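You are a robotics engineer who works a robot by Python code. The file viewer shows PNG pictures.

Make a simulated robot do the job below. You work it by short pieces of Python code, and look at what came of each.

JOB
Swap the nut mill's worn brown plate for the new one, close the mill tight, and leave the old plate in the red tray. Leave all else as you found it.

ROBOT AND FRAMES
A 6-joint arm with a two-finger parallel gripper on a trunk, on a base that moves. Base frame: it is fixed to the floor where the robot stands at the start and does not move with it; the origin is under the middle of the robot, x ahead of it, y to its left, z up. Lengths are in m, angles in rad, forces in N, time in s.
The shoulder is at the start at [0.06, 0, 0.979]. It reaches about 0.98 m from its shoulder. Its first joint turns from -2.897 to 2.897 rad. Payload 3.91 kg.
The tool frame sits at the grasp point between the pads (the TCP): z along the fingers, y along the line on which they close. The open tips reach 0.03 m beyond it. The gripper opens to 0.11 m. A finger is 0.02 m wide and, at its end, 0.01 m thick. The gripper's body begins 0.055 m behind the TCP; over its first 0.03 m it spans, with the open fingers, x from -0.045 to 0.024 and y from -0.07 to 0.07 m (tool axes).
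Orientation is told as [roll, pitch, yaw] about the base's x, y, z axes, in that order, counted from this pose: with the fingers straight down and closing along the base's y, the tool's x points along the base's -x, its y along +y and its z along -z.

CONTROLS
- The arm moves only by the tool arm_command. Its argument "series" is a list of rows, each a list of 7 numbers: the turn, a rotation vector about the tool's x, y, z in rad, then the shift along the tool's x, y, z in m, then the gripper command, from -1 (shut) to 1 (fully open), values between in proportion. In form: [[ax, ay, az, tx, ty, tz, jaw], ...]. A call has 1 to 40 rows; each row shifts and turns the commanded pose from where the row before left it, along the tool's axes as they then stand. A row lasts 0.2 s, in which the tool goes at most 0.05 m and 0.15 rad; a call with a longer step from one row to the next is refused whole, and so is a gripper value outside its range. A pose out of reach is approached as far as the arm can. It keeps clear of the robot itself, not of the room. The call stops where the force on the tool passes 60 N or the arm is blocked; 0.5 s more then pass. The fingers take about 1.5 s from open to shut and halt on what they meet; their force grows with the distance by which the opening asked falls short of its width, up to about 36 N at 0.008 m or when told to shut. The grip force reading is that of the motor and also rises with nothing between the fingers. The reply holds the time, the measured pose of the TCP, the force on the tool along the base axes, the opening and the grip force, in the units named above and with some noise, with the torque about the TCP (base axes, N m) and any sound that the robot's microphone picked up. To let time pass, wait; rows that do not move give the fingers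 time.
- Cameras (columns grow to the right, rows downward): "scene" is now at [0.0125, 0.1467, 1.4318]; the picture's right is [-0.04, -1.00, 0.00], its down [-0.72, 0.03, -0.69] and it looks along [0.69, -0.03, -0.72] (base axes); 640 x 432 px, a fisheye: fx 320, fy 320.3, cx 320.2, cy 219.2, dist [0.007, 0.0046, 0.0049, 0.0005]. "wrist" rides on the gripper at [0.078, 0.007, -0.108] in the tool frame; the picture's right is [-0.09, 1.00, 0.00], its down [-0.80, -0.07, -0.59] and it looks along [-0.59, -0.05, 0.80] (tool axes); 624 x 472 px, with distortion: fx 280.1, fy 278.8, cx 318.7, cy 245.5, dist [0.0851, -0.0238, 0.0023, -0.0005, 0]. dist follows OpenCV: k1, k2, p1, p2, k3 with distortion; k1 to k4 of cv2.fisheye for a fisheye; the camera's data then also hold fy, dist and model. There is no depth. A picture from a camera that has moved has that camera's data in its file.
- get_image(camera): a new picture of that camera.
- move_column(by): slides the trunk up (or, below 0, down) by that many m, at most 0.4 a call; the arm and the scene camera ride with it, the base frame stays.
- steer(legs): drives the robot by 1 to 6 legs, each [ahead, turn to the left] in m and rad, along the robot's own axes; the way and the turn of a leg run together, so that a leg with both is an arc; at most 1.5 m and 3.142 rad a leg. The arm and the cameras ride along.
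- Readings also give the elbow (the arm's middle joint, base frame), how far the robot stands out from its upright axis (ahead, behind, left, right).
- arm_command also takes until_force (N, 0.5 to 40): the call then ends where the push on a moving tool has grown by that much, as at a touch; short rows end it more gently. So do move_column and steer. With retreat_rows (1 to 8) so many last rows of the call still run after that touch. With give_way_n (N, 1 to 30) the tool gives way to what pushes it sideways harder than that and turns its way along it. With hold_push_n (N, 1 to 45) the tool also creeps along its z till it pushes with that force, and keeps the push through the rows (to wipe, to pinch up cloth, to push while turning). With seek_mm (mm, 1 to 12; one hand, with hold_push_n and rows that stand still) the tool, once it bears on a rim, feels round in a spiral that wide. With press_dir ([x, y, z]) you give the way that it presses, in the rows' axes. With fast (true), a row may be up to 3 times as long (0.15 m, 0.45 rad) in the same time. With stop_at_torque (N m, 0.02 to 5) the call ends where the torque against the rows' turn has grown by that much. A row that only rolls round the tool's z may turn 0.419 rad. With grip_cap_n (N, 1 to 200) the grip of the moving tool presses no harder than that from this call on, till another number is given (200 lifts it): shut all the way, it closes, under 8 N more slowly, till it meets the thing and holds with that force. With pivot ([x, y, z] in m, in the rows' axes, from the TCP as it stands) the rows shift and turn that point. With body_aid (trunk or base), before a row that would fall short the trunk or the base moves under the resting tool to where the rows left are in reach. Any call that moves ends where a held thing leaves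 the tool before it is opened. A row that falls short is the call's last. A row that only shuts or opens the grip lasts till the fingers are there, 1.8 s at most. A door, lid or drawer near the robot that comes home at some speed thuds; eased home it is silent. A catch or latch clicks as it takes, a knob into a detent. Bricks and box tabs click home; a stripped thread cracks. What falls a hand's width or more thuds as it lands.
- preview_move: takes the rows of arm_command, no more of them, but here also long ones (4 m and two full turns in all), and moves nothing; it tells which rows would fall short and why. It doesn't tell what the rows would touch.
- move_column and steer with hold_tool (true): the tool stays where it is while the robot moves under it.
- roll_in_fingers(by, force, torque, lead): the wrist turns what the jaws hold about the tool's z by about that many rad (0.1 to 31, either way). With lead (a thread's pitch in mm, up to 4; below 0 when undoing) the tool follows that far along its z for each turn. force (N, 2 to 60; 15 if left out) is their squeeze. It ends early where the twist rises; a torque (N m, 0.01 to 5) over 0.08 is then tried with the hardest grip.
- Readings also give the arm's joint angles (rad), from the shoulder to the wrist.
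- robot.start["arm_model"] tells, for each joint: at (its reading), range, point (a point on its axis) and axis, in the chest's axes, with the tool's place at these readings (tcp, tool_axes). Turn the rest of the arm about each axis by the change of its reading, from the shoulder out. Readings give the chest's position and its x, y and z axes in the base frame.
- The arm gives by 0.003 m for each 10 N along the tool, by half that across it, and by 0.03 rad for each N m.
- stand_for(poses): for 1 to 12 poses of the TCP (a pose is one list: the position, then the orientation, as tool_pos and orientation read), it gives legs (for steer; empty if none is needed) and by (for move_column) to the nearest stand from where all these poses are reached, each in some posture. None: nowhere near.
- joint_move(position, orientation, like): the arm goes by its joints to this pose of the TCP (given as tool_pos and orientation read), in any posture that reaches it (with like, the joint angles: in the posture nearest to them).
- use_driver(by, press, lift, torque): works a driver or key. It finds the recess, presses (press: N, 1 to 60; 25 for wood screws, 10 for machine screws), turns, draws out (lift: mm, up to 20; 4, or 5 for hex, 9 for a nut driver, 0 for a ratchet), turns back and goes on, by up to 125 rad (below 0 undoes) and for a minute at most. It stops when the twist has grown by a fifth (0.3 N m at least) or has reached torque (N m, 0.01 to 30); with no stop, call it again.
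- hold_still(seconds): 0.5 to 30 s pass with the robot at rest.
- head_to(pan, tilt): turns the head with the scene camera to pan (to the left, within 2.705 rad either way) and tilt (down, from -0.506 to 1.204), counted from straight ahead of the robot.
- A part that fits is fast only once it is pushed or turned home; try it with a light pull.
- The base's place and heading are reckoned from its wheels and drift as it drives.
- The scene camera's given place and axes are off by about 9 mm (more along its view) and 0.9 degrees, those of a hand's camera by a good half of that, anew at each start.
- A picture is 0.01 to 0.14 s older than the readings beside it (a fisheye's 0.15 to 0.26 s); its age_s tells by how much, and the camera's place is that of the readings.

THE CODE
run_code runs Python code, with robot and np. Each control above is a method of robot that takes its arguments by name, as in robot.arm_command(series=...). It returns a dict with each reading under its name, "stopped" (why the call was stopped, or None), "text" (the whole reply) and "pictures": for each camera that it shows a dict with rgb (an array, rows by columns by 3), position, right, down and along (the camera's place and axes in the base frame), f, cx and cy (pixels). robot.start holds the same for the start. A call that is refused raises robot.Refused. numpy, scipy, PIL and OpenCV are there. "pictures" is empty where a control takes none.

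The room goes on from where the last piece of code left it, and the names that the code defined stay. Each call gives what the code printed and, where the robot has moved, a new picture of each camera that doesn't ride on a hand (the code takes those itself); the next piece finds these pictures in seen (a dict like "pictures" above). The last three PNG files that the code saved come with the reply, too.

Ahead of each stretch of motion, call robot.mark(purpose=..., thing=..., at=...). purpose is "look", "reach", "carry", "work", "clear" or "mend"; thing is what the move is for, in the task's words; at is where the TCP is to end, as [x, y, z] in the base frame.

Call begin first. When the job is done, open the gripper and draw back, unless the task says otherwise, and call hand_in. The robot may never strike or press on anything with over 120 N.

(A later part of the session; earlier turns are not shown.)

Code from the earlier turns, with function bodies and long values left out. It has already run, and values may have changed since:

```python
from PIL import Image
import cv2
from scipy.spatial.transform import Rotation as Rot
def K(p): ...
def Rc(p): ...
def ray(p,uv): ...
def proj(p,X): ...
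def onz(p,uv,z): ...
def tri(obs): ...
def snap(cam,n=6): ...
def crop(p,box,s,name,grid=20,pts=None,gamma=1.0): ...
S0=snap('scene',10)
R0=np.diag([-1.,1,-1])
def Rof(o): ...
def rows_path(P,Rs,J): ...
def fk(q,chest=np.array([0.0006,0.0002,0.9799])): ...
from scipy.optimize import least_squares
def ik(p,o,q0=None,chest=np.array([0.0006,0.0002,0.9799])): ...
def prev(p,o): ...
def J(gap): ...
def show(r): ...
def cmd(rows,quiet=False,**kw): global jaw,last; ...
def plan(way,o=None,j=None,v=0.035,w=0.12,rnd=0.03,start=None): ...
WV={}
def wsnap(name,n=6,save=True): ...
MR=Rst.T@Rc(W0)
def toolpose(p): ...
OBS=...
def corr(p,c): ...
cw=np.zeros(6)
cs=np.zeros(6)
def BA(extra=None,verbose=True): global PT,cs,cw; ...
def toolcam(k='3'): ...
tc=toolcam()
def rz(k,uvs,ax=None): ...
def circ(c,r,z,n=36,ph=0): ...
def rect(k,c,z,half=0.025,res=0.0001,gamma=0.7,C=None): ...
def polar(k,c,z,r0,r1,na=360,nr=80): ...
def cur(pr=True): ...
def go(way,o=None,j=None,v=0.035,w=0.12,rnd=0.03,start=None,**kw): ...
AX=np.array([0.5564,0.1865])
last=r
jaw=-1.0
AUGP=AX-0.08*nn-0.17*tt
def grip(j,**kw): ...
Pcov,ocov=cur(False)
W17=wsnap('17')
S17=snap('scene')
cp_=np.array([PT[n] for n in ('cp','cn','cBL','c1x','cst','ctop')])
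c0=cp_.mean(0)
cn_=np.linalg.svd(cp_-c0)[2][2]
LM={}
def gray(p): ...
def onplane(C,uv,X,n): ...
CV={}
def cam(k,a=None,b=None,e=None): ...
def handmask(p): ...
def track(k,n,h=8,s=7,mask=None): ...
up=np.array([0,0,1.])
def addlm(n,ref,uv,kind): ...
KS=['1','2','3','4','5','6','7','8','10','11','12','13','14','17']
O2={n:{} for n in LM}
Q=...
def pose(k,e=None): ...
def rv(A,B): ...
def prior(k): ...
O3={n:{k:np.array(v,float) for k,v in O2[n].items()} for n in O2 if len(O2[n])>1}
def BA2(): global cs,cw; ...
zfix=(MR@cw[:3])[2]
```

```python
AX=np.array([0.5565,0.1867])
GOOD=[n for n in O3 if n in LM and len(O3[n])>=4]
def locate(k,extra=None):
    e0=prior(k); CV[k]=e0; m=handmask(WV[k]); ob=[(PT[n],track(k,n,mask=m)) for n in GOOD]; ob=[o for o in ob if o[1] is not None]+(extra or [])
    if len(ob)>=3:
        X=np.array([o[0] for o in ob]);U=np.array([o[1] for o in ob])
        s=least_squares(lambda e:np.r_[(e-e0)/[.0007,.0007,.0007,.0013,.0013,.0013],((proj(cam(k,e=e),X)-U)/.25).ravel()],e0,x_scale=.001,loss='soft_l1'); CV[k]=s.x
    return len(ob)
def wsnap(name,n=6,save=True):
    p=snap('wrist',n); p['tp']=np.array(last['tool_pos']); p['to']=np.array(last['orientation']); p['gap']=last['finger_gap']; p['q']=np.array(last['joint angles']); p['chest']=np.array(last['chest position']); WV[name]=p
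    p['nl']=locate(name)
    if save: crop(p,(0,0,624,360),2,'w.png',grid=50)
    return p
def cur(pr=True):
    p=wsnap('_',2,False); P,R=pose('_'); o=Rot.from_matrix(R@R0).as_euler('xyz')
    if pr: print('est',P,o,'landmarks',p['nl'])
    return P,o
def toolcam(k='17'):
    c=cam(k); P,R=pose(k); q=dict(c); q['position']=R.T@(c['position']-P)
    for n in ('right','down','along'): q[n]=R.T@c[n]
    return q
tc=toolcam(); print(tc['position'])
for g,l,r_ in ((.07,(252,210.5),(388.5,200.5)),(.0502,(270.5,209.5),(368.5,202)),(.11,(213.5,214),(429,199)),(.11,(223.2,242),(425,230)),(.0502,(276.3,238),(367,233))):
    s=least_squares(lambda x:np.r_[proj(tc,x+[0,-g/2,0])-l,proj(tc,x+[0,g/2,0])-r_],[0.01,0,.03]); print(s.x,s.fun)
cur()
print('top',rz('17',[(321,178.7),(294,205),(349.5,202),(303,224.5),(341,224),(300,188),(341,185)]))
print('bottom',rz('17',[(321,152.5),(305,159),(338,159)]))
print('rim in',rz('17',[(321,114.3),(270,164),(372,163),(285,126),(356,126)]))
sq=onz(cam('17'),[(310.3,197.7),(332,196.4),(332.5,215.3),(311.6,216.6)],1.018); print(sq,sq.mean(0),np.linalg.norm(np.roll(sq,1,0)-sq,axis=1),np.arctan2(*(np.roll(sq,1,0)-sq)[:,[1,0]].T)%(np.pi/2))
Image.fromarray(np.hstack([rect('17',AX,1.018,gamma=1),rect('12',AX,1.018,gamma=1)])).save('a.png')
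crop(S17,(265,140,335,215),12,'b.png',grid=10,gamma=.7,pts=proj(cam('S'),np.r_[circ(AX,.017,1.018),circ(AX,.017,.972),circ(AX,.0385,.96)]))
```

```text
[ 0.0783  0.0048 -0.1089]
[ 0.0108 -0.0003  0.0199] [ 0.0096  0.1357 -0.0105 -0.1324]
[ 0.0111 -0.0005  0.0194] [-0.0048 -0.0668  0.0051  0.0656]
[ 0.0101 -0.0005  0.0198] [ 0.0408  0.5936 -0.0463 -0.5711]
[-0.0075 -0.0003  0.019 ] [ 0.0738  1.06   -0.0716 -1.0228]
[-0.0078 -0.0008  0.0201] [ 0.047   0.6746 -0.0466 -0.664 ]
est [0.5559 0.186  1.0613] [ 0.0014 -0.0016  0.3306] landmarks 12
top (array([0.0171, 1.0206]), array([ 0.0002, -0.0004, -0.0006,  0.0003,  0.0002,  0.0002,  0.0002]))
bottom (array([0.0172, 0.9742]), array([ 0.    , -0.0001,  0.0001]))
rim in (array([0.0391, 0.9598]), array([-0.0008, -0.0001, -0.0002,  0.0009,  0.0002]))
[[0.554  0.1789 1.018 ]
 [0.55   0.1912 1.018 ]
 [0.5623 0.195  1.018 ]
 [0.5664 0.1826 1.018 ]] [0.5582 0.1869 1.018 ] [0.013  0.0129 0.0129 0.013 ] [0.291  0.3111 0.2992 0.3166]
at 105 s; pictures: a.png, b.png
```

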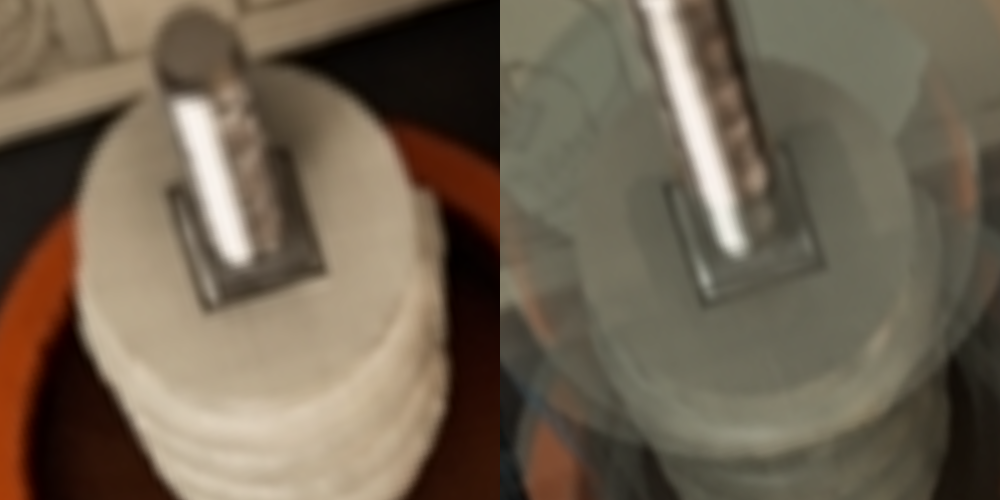

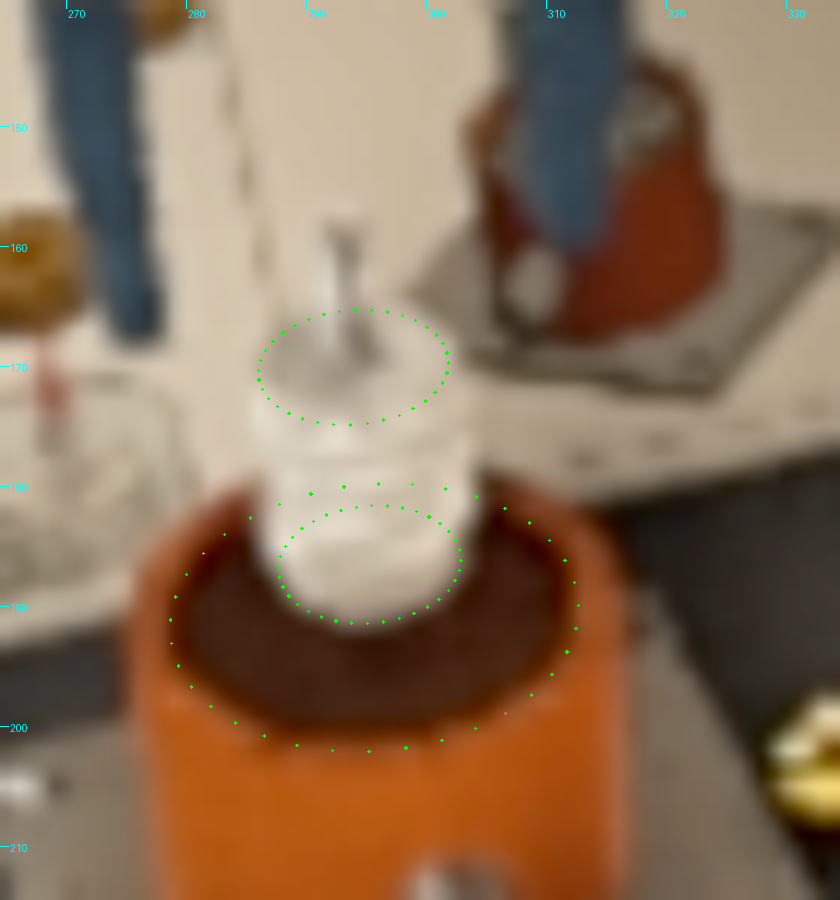

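```python
Y=0.311
go([*AX,1.006],[0,0,Y],j=J(0.052),v=0.015)
W18=wsnap('18',save=False)
grip(J(0.028)); Pa,oa=cur()
W19=wsnap('19',save=False)
crop(W19,(240,150,400,320),6,'a.png',grid=10,gamma=.8,pts=proj(cam('19'),np.r_[circ(AX,.017,1.021),[PT['stud']]]))
```

```text
{'stopped': None, 't': 106.4, 'tool_pos': [0.5551, 0.1846, 1.0057], 'orientation': [0.003, -0.003, 0.313], 'contact_force': [0.3, -0.2, -0.1], 'moment': [0.0, 0.02, -0.01], 'finger_gap': 0.0518, 'grip_force': 0.0}
['joint angles: [-0.356, 0.37, 0.0, 1.653, 0.002, 1.117, 0.044]', "joints allow a turn about the tool's z of: [2.967, -2.967]"]
est [0.5562 0.185  1.0061] [ 0.0028 -0.001   0.3131] landmarks 4
{'stopped': None, 't': 107.2, 'tool_pos': [0.5556, 0.1872, 1.0048], 'orientation': [0.003, -0.003, 0.313], 'contact_force': [-0.2, 1.9, -0.6], 'moment': [0.0, 0.01, -0.03], 'finger_gap': 0.0359, 'grip_force': 30.1}
['mean force: [-0.21, 1.13, -0.08]', 'joint angles: [-0.358, 0.37, 0.0, 1.653, 0.003, 1.117, 0.045]', "joints allow a turn about the tool's z of: [2.967, -2.967]"]
est [0.5561 0.1861 1.0063] [ 0.0032 -0.0012  0.3132] landmarks 4
at 107 s; pictures: scene, a.png
```

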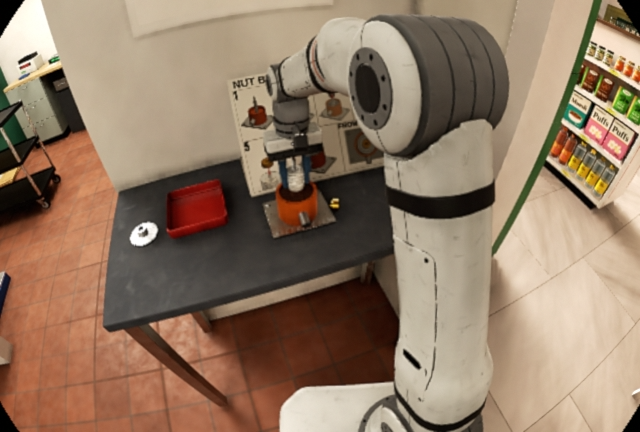

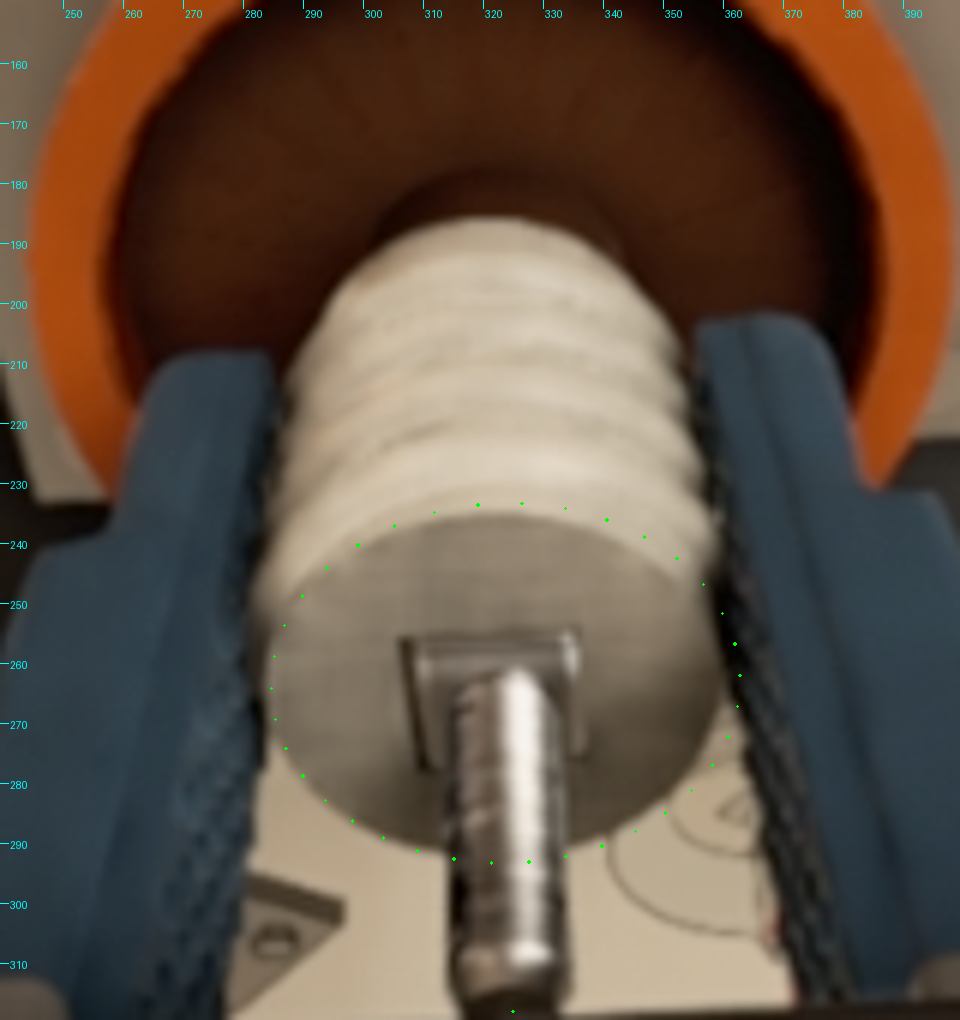

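```python
robot.mark(purpose="carry",thing="the mill's feed screw",at=[*AUGP,0.922])
r=go([*AX,1.102],[0,0,Y],v=0.012)
W20=wsnap('20',save=False); S20=snap('scene')
crop(W20,(240,80,400,320),5,'a.png',grid=10,gamma=.6)
crop(S20,(265,110,335,215),10,'b.png',grid=10,gamma=.6)
if not r['stopped'] and r['finger_gap']>0.033:
    r=go([[*AUGP,1.102],[*AUGP,0.933]],[0,0,Y],rnd=0.08,v=0.035)
    if not r['stopped']:
        go([*AUGP,0.912],[0,0,Y],v=0.003,until_force=2.5)
Paug,oaug=cur(False); W21=wsnap('21')
```

```text
{'stopped': None, 't': 109.8, 'tool_pos': [0.5566, 0.1867, 1.0995], 'orientation': [0.003, -0.003, 0.313], 'contact_force': [-0.6, 0.1, -0.1], 'moment': [-0.03, 0.0, 0.01], 'finger_gap': 0.0358, 'grip_force': 29.3}
['joint angles: [-0.36, 0.318, 0.0, 1.47, 0.002, 1.354, 0.047]', "joints allow a turn about the tool's z of: [2.967, -2.967]"]
est [0.5568 0.1868 1.1004] [ 0.0012 -0.0009  0.3127] landmarks 10
{'stopped': None, 't': 112.8, 'tool_pos': [0.5346, -0.0008, 0.9337], 'orientation': [-0.005, -0.001, 0.303], 'contact_force': [0.3, 1.1, -0.4], 'moment': [0.02, 0.02, -0.02], 'finger_gap': 0.0358, 'grip_force': 30.0}
['joint angles: [0.0, 0.33, 0.0, 1.934, -0.005, 0.878, -0.3]', "joints allow a turn about the tool's z of: [3.316, -2.618]"]
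est [ 0.5345 -0.0006  0.9343] [-0.0044  0.0003  0.3037] landmarks 1
{'stopped': "stopped in row 8: the force on the tool changed by as much as was asked; the commanded pose now lies on the row's line, as far along as the tool got", 't': 114.8, 'tool_pos': [0.5353, 0.0004, 0.9189], 'orientation': [-0.003, -0.002, 0.307], 'contact_force': [0.5, -0.2, 0.9], 'moment': [0.01, 0.01, -0.01], 'finger_gap': 0.0358, 'grip_force': 29.9}
['joint angles: [-0.002, 0.351, 0.0, 1.944, -0.003, 0.843, -0.304]', "joints allow a turn about the tool's z of: [3.316, -2.618]", "stopped in row 8: the force on the tool changed by as much as was asked; the commanded pose now lies on the row's line, as far along as the tool got"]
est [0.5358 0.0004 0.9205] [-0.0032 -0.0019  0.3073] landmarks 1
at 115 s; pictures: scene, a.png, b.png, w.png
```

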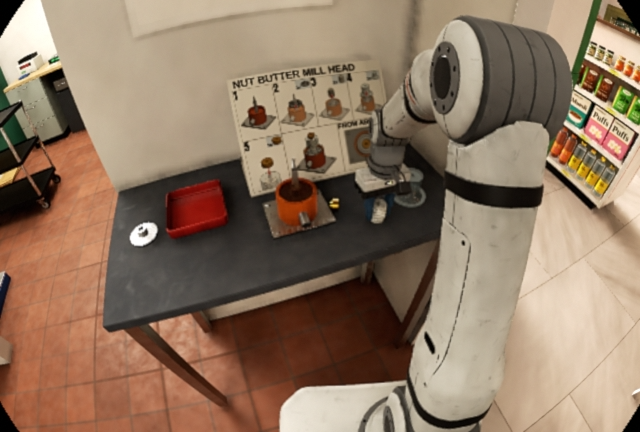

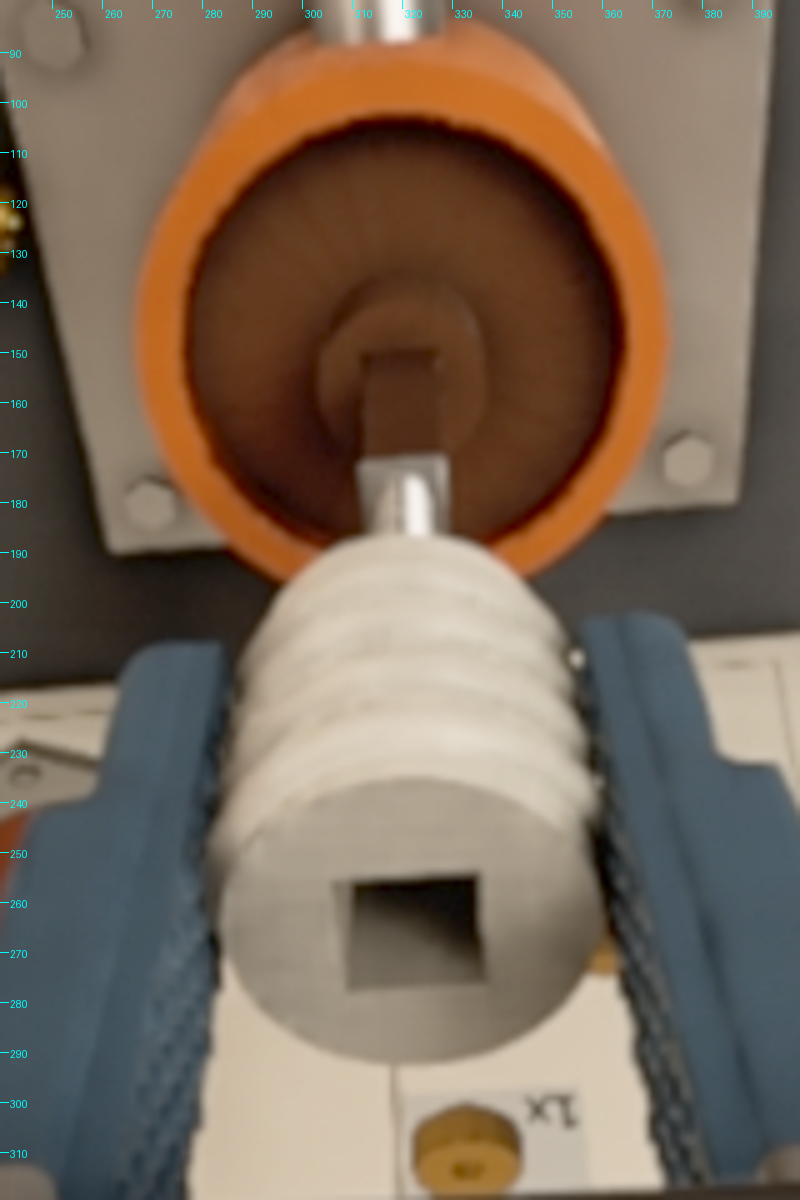

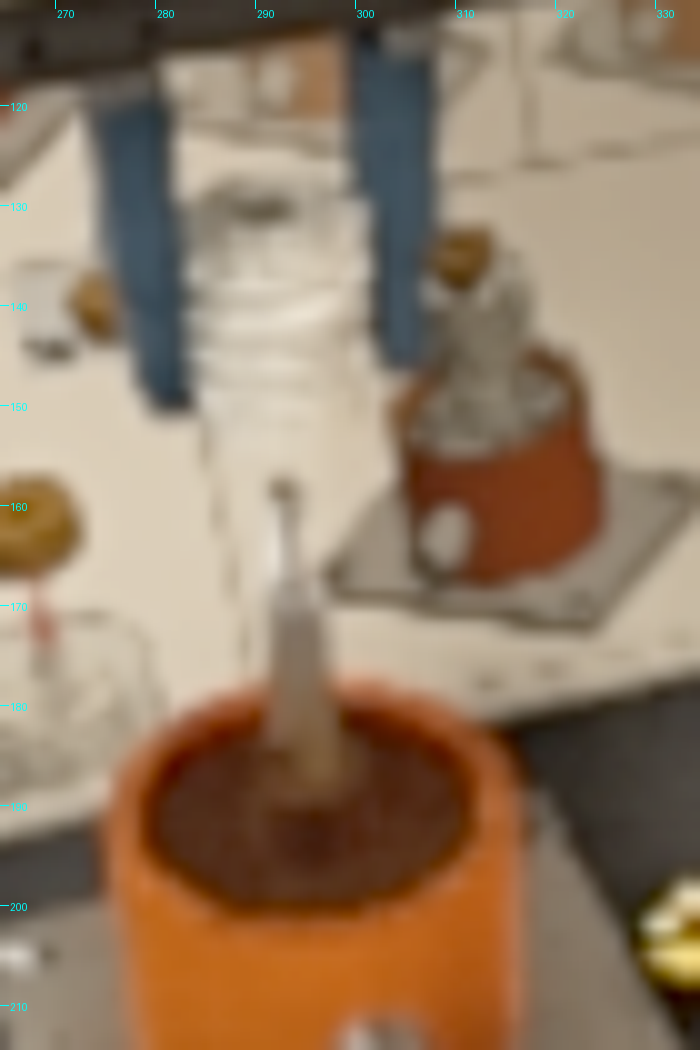

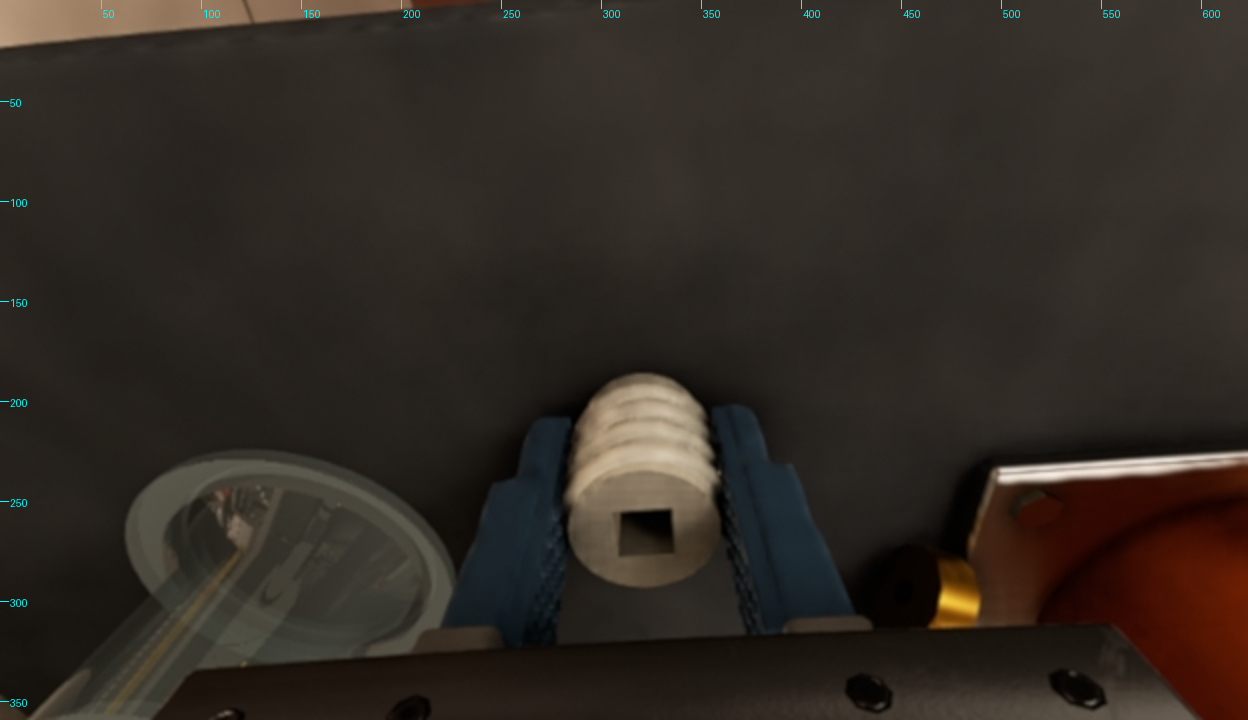

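```python
print('hub top',rz('20',[(319.5,139.5),(303,157),(336.8,156),(307,146),(332,144.5)]))
for z in (0.945,0.95,0.955,0.96): print(z,np.linalg.norm(onz(cam('19'),[(322,177.5),(308,182),(336,182)],z)[:,:2]-AX,axis=1),np.linalg.norm(onz(cam('20'),[(319.5,135.5)],z)[:,:2]-AX,axis=1))
robot.mark(purpose="clear",thing="the mill's feed screw",at=[Paug[0],Paug[1],0.98])
grip(J(0.048),quiet=True); W22=wsnap('22',save=False)
robot.mark(purpose="reach",thing="the worn brown plate",at=[*AX,0.978])
go([[Paug[0],Paug[1],1.085],[*AX,1.10],[*AX,1.03]],[0,0,Y],rnd=0.06,v=0.036)
W23=wsnap('23',save=False); S23=snap('scene',10)
crop(W23,(240,110,400,300),6,'a.png',grid=10,gamma=.5,pts=proj(cam('23'),np.r_[circ(AX,.014,.9745),[PT['stud']]]))
crop(S23,(265,140,335,215),12,'b.png',grid=10,gamma=.5)
```

```text
hub top (array([0.0142, 0.9739]), array([ 0.0001,  0.0003, -0.0002,  0.    , -0.0001]))
0.945 [0.0096 0.0109 0.0113] [0.0098]
0.95 [0.0116 0.0122 0.0124] [0.0111]
0.955 [0.0137 0.0137 0.0138] [0.0124]
0.96 [0.0157 0.0153 0.0153] [0.0137]
{'stopped': None, 't': 119.0, 'tool_pos': [0.5563, 0.1866, 1.0287], 'orientation': [0.002, -0.004, 0.317], 'contact_force': [-0.4, 0.0, 0.4], 'moment': [0.05, 0.02, -0.03], 'finger_gap': 0.0479, 'grip_force': 0.1}
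['joint angles: [-0.36, 0.351, 0.0, 1.616, 0.002, 1.171, 0.042]', "joints allow a turn about the tool's z of: [2.967, -2.967]"]
est [0.5557 0.1865 1.0295] [ 0.0016 -0.0028  0.3178] landmarks 8
at 119 s; pictures: scene, a.png, b.png
```

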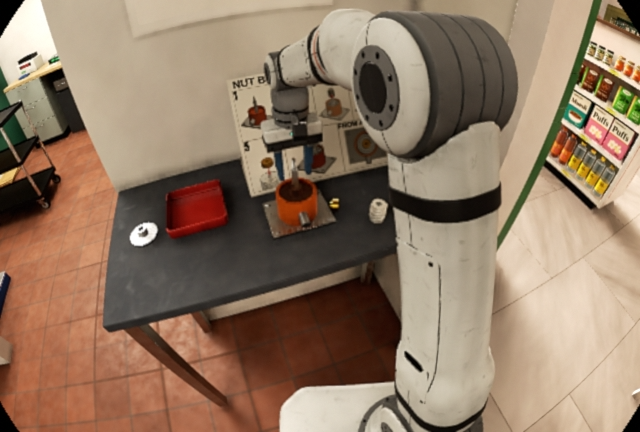

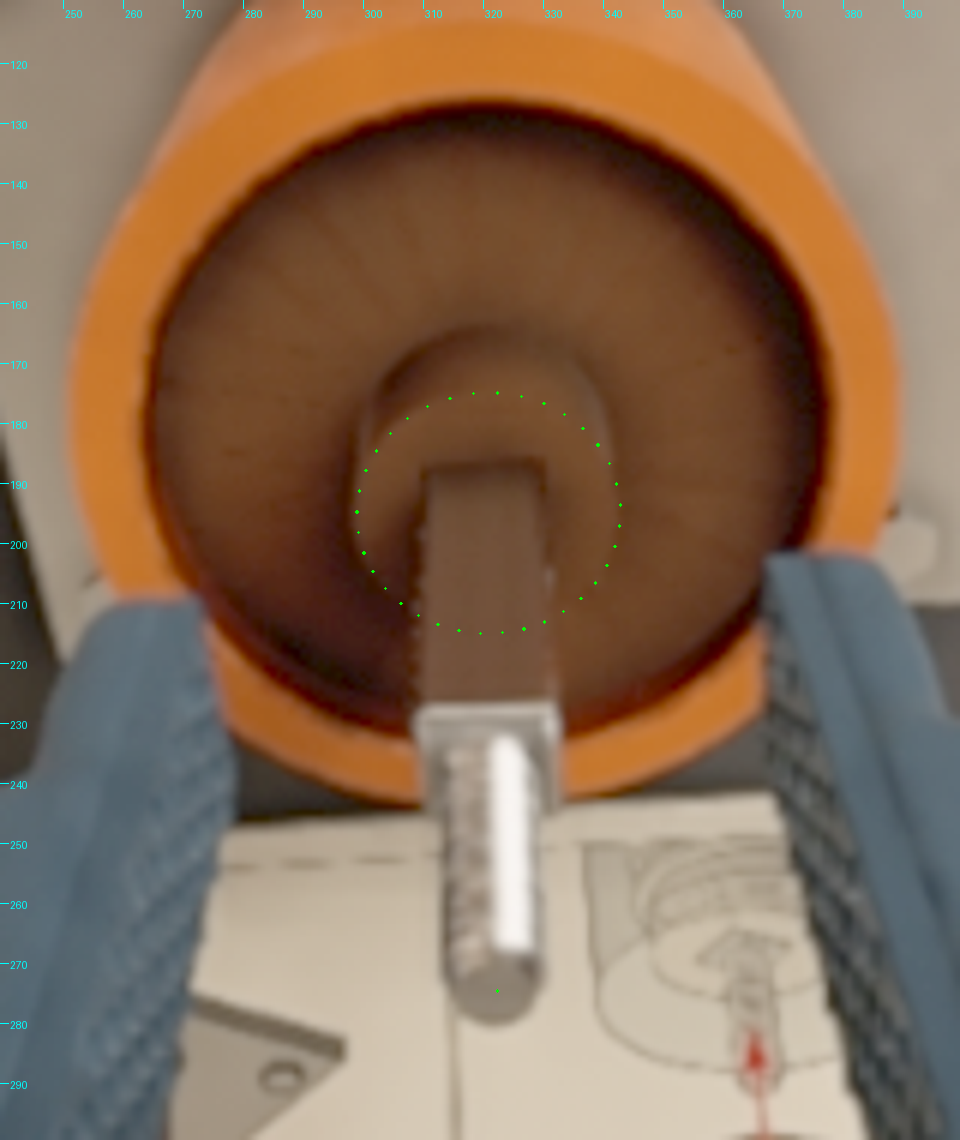

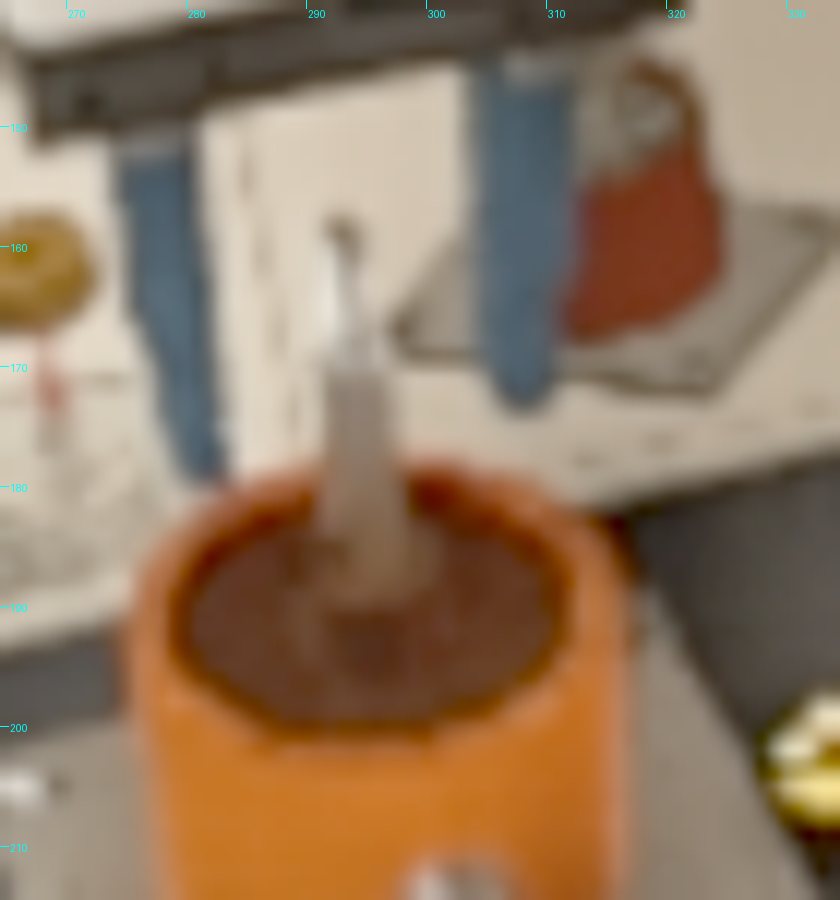

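```python
for z in (0.952,0.954,0.956,0.958): print(z,np.linalg.norm(onz(cam('23'),[(321,163.5),(310,166.5),(303,174)],z)[:,:2]-AX,axis=1))
d=ray(tc,(322,320.3)); 
for x in (0.02,0.024,0.026): 
    e=tc['position']+d*(x-tc['position'][0])/d[0]; P,R=pose('23'); print('rail edge',e,proj(cam('S'),P+R@e))
def tcp_for(E,o,pt): return np.array(E,float)-Rof(o)@np.array(pt)
OP=[0,0.39,Y-np.pi/2]; EP=[0.001,-0.0004,0.02]
tray=[onz(cam('S'),uv,0.922) for uv in ((166.5,230),(226.5,213),(219,180),(167,194))]; print(tray)
print([tri([(cam('14'),a),(cam('S'),b)]) for a,b in (((620,126),(166,231)),((469,134),(227,214)),((445,249),(219.5,179.5)),((562,241),(166,194)))])
NP=onz(cam('S'),(143.8,234),0.895); print(NP)
for E in ([*AX,0.961],[*AX,1.08],[0.555,0.435,0.905],[NP[0],NP[1],0.9],[NP[0],NP[1],0.98]):
    print(ik(tcp_for(E,OP,EP),OP,[-.36,.35,0,1.6,0,1.2,1.5]))
```

```text
0.952 [0.013  0.0132 0.0135]
0.954 [0.0137 0.0137 0.0137]
0.956 [0.0145 0.0143 0.014 ]
0.958 [0.0152 0.015  0.0143]
rail edge [ 0.02    0.0008 -0.0611] [294.1996 146.6259]
rail edge [ 0.024   0.0011 -0.0644] [294.5499 146.2837]
rail edge [ 0.026   0.0013 -0.0661] [294.7273 146.1106]
[array([0.4823, 0.4933, 0.922 ]), array([0.531 , 0.3515, 0.922 ]), array([0.6568, 0.3956, 0.922 ]), array([0.6119, 0.5347, 0.922 ])]
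[(array([0.4824, 0.4942, 0.9149]), [array([3.6, 2.1]), array([1.2, 1. ])]), (array([0.5223, 0.3441, 0.9245]), [array([3.7, 2. ]), array([1.7, 0.8])]), (array([0.6702, 0.3992, 0.9134]), [array([-0.2, -0.2]), array([-0.1, -0.1])]), (array([0.6211, 0.5433, 0.9133]), [array([0.7, 0.7]), array([0.3, 0.3])])]
[0.4959 0.5745 0.895 ]
(array([-0.197 ,  0.4206, -0.    ,  1.6997,  0.4358,  1.1082,  1.2428]), np.float64(6.725731083179198e-13))
(array([-0.197 ,  0.3311,  0.    ,  1.499 ,  0.3954,  1.3742,  1.3663]), np.float64(3.294400117033292e-13))
(array([-0.5948,  0.7048, -0.    ,  1.3756,  0.4501,  0.9953,  1.6191]), np.float64(2.9023811959787516e-11))
(array([-0.8169,  0.8318,  0.    ,  1.1519,  0.4062,  1.0005,  1.8823]), np.float64(1.6109336087311021e-13))
(array([-0.8169,  0.7749, -0.    ,  1.0371,  0.3714,  1.1594,  1.956 ]), np.float64(3.702593787124897e-13))
at 119 s; pictures: none, as the robot has not moved
```

```python
go(tcp_for([*AX,0.985],OP,EP),OP,j=J(0.044))
W24=wsnap('24',save=False); S24=snap('scene',6)
crop(W24,(240,130,400,330),5.5,'a.png',grid=10,gamma=.5,pts=proj(cam('24'),np.r_[circ(AX,.014,.974),circ(AX,.0385,.959),[PT['stud']]]))
crop(S24,(260,120,360,215),10,'b.png',grid=10,gamma=.6)
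P,R=pose('24'); print(P+R@EP)
```

```text
{'stopped': None, 't': 123.1, 'tool_pos': [0.5601, 0.1783, 1.0033], 'orientation': [-0.007, 0.392, -1.265], 'contact_force': [0.6, 1.3, 0.6], 'moment': [0.0, 0.01, 0.02], 'finger_gap': 0.0441, 'grip_force': 0.0}
['joint angles: [-0.195, 0.398, 0.0, 1.662, 0.426, 1.168, 1.274]', "joints allow a turn about the tool's z of: [1.745, -4.189]"]
est [0.56   0.1806 1.0054] [-0.0047  0.3933 -1.2658] landmarks 7
[0.557  0.1887 0.9873]
at 123 s; pictures: scene, a.png, b.png
```

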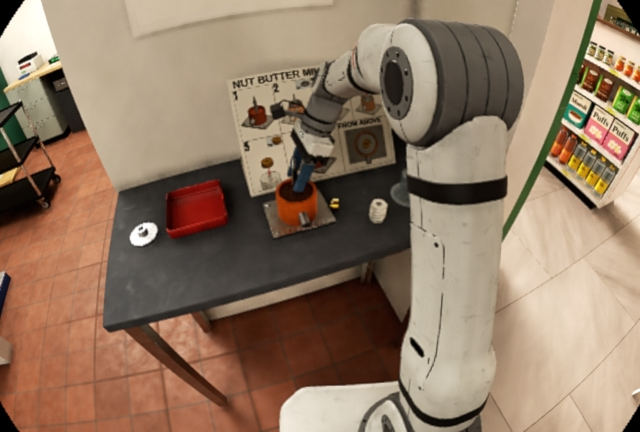

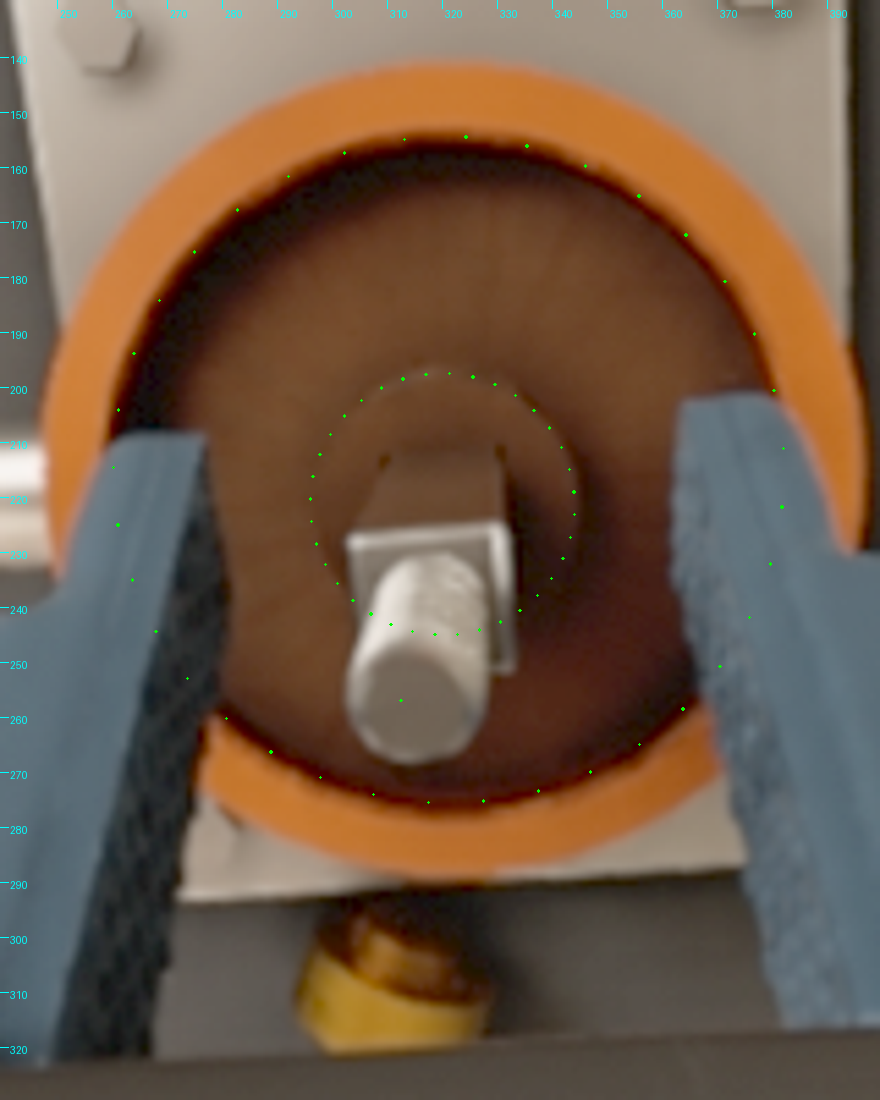

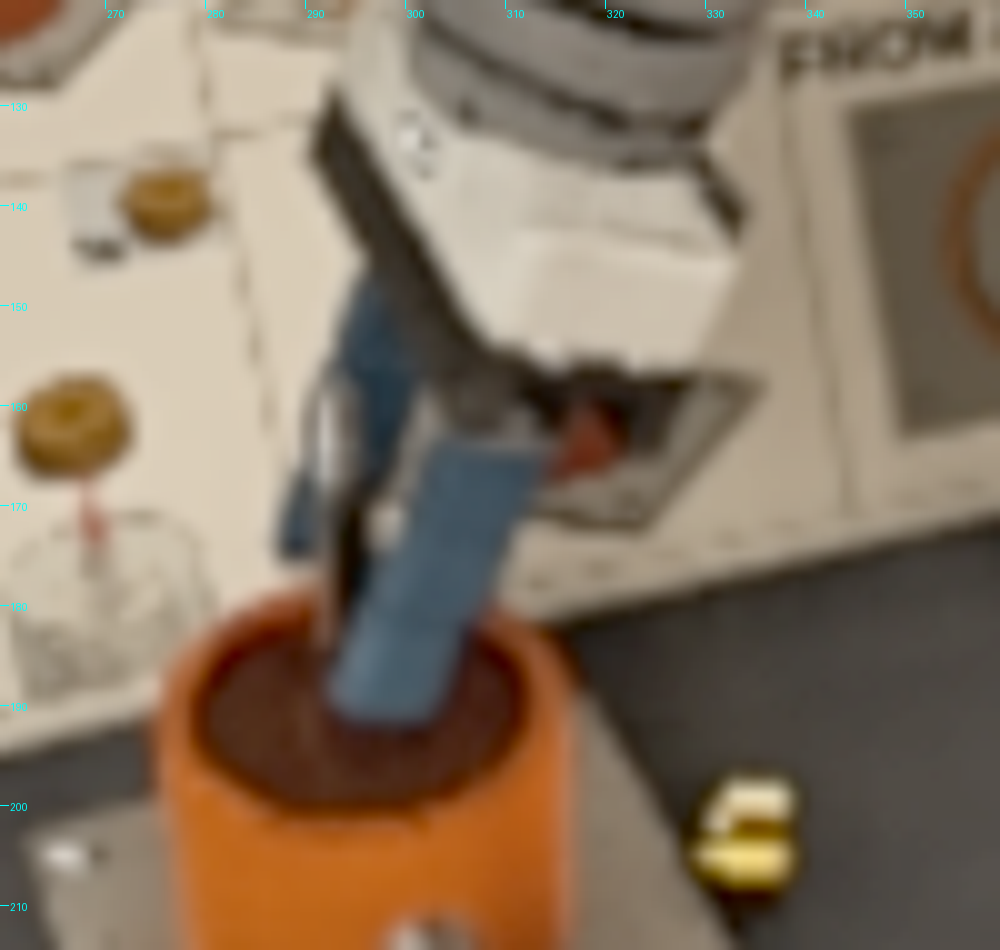

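```python
r=go(tcp_for([*AX,0.960],OP,EP),OP,v=0.005,until_force=3)
W25=wsnap('25',save=False)
P,R=pose('25'); print(P+R@EP)
if not r['stopped']:
    grip(-1)
W26=wsnap('26',save=False); S26=snap('scene',6); P,R=pose('26'); print(P+R@EP)
crop(W26,(240,130,400,340),5.5,'a.png',grid=10,gamma=.5,pts=proj(cam('26'),np.r_[circ(AX,.014,.974),circ(AX,.0385,.959),[PT['stud']]]))
crop(S26,(260,120,360,215),10,'b.png',grid=10,gamma=.6)
```

```text
{'stopped': "stopped in row 8: the force on the tool changed by as much as was asked; the commanded pose now lies on the row's line, as far along as the tool got", 't': 125.3, 'tool_pos': [0.5593, 0.1769, 0.9794], 'orientation': [0.003, 0.389, -1.263], 'contact_force': [0.2, 0.1, 1.3], 'moment': [-0.02, 0.04, 0.0], 'finger_gap': 0.0441, 'grip_force': 0.0}
['joint angles: [-0.192, 0.415, 0.0, 1.705, 0.436, 1.107, 1.239]', "joints allow a turn about the tool's z of: [1.745, -4.189]", "stopped in row 8: the force on the tool changed by as much as was asked; the commanded pose now lies on the row's line, as far along as the tool got"]
est [0.559  0.1782 0.9802] [ 0.0039  0.3902 -1.2626] landmarks 6
[0.5561 0.1863 0.9621]
[0.5561 0.1863 0.9621]
at 125 s; pictures: scene, a.png, b.png
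```

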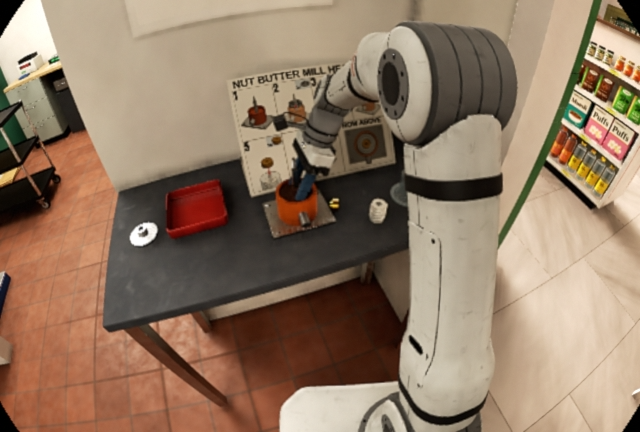

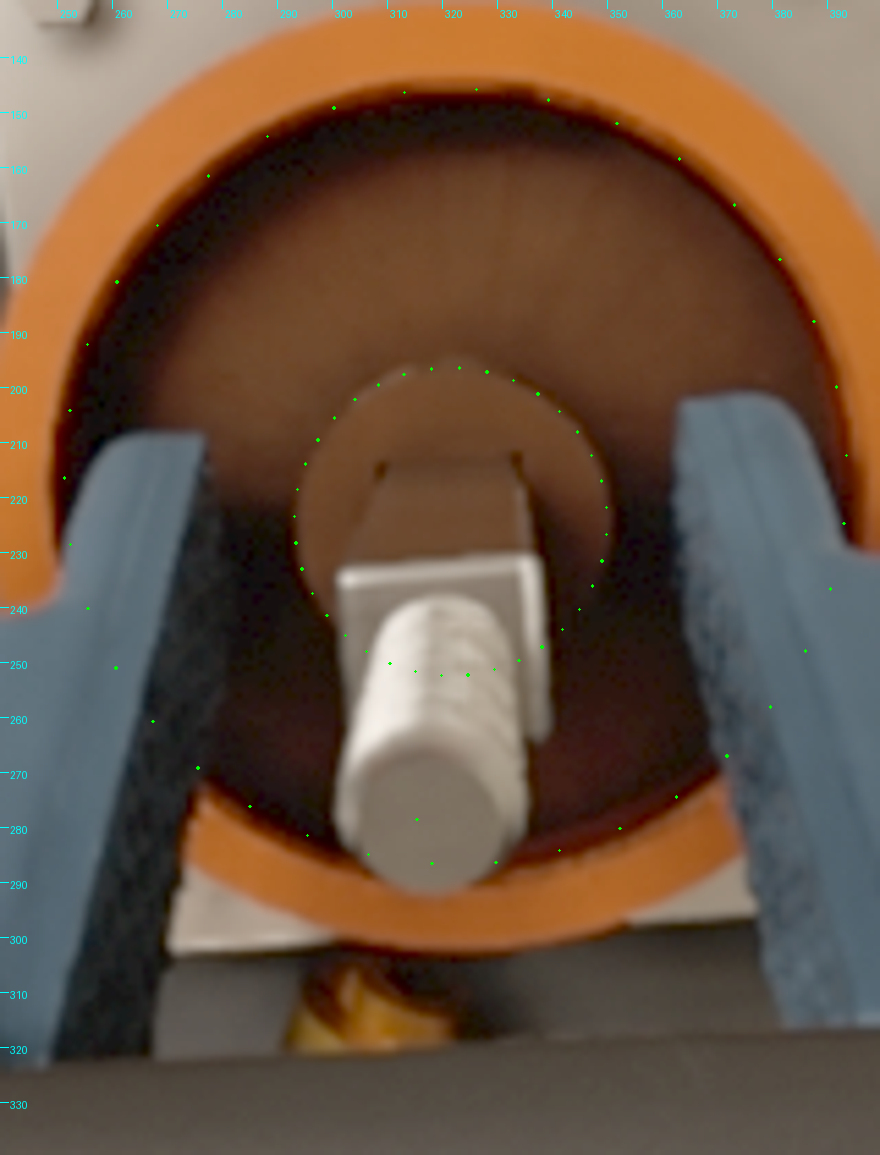

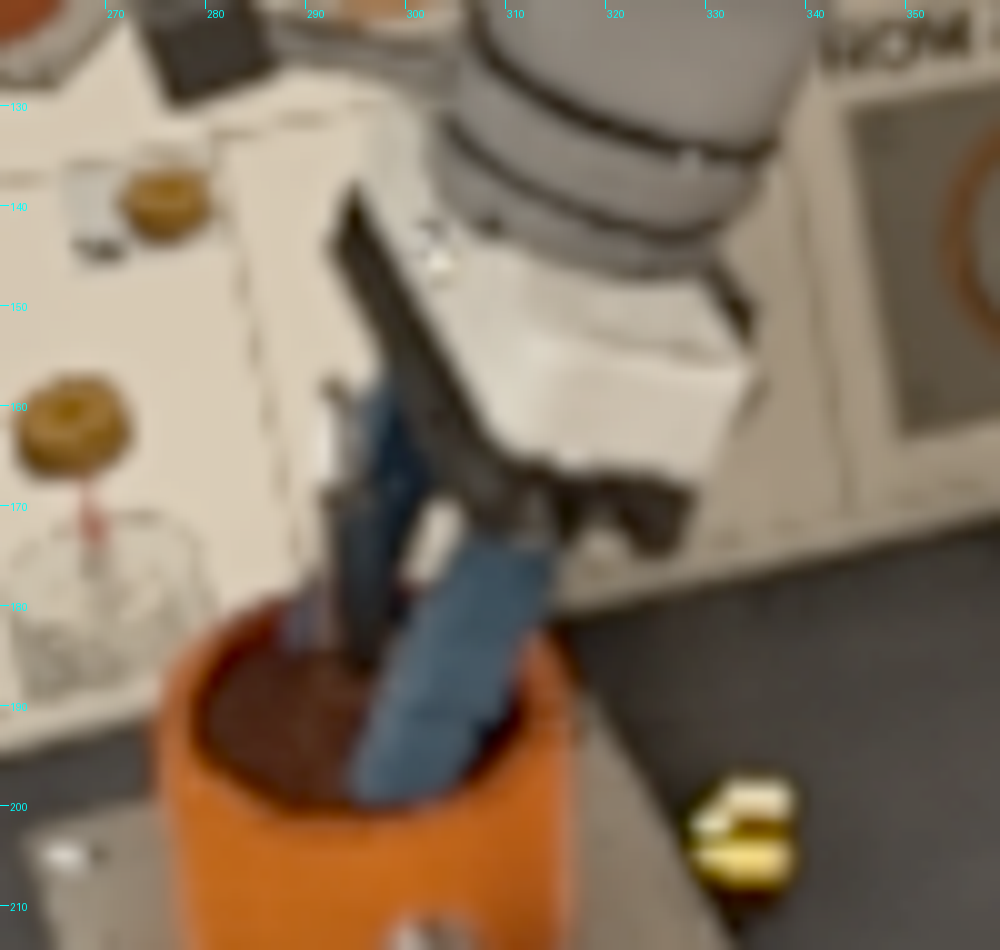

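```python
def wrow(d,j=None,R=None):
    R=pose('_')[1] if R is None else R
    return [0,0,0,*map(float,R.T@np.array(d,float)),float(jaw if j is None else j)]
cmd([wrow([0,0,0.0005]),[0,0,0,0,0,0,-1.]]); Pp,op=cur()
W27=wsnap('27',save=False); P,R=pose('27'); print(P+R@EP)
TR=np.array([0.572,0.443])
robot.mark(purpose="carry",thing="the worn brown plate",at=[*TR,0.92])
r=go(tcp_for([*AX,1.0],OP,EP),OP,v=0.008,until_force=12)
W28=wsnap('28',save=False); S28=snap('scene',6)
crop(W27,(230,120,410,320),4,'c.png',grid=10,gamma=.5)
crop(W28,(230,120,410,320),4,'a.png',grid=10,gamma=.5)
crop(S28,(260,120,360,215),8,'b.png',grid=10,gamma=.6)
```

```text
{'stopped': None, 't': 126.2, 'tool_pos': [0.5593, 0.1763, 0.9792], 'orientation': [0.003, 0.389, -1.263], 'contact_force': [0.7, 0.1, 0.4], 'moment': [-0.09, 0.0, 0.0], 'finger_gap': 0.0274, 'grip_force': 36.0}
['joint angles: [-0.192, 0.415, 0.0, 1.702, 0.435, 1.108, 1.241]', "joints allow a turn about the tool's z of: [1.745, -4.189]"]
est [0.5591 0.1783 0.981 ] [ 0.0042  0.3897 -1.2622] landmarks 6
[0.5562 0.1864 0.9629]
{'stopped': None, 't': 128.3, 'tool_pos': [0.5598, 0.1775, 1.018], 'orientation': [-0.001, 0.387, -1.253], 'contact_force': [0.5, 0.1, -2.5], 'moment': [-0.03, 0.0, 0.01], 'finger_gap': 0.027, 'grip_force': 35.7}
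['joint angles: [-0.194, 0.382, 0.0, 1.644, 0.415, 1.196, 1.278]', "joints allow a turn about the tool's z of: [1.571, -4.189]"]
est [0.5597 0.1786 1.0184] [ 0.0015  0.3875 -1.2532] landmarks 8
at 128 s; pictures: scene, c.png, a.png, b.png
```

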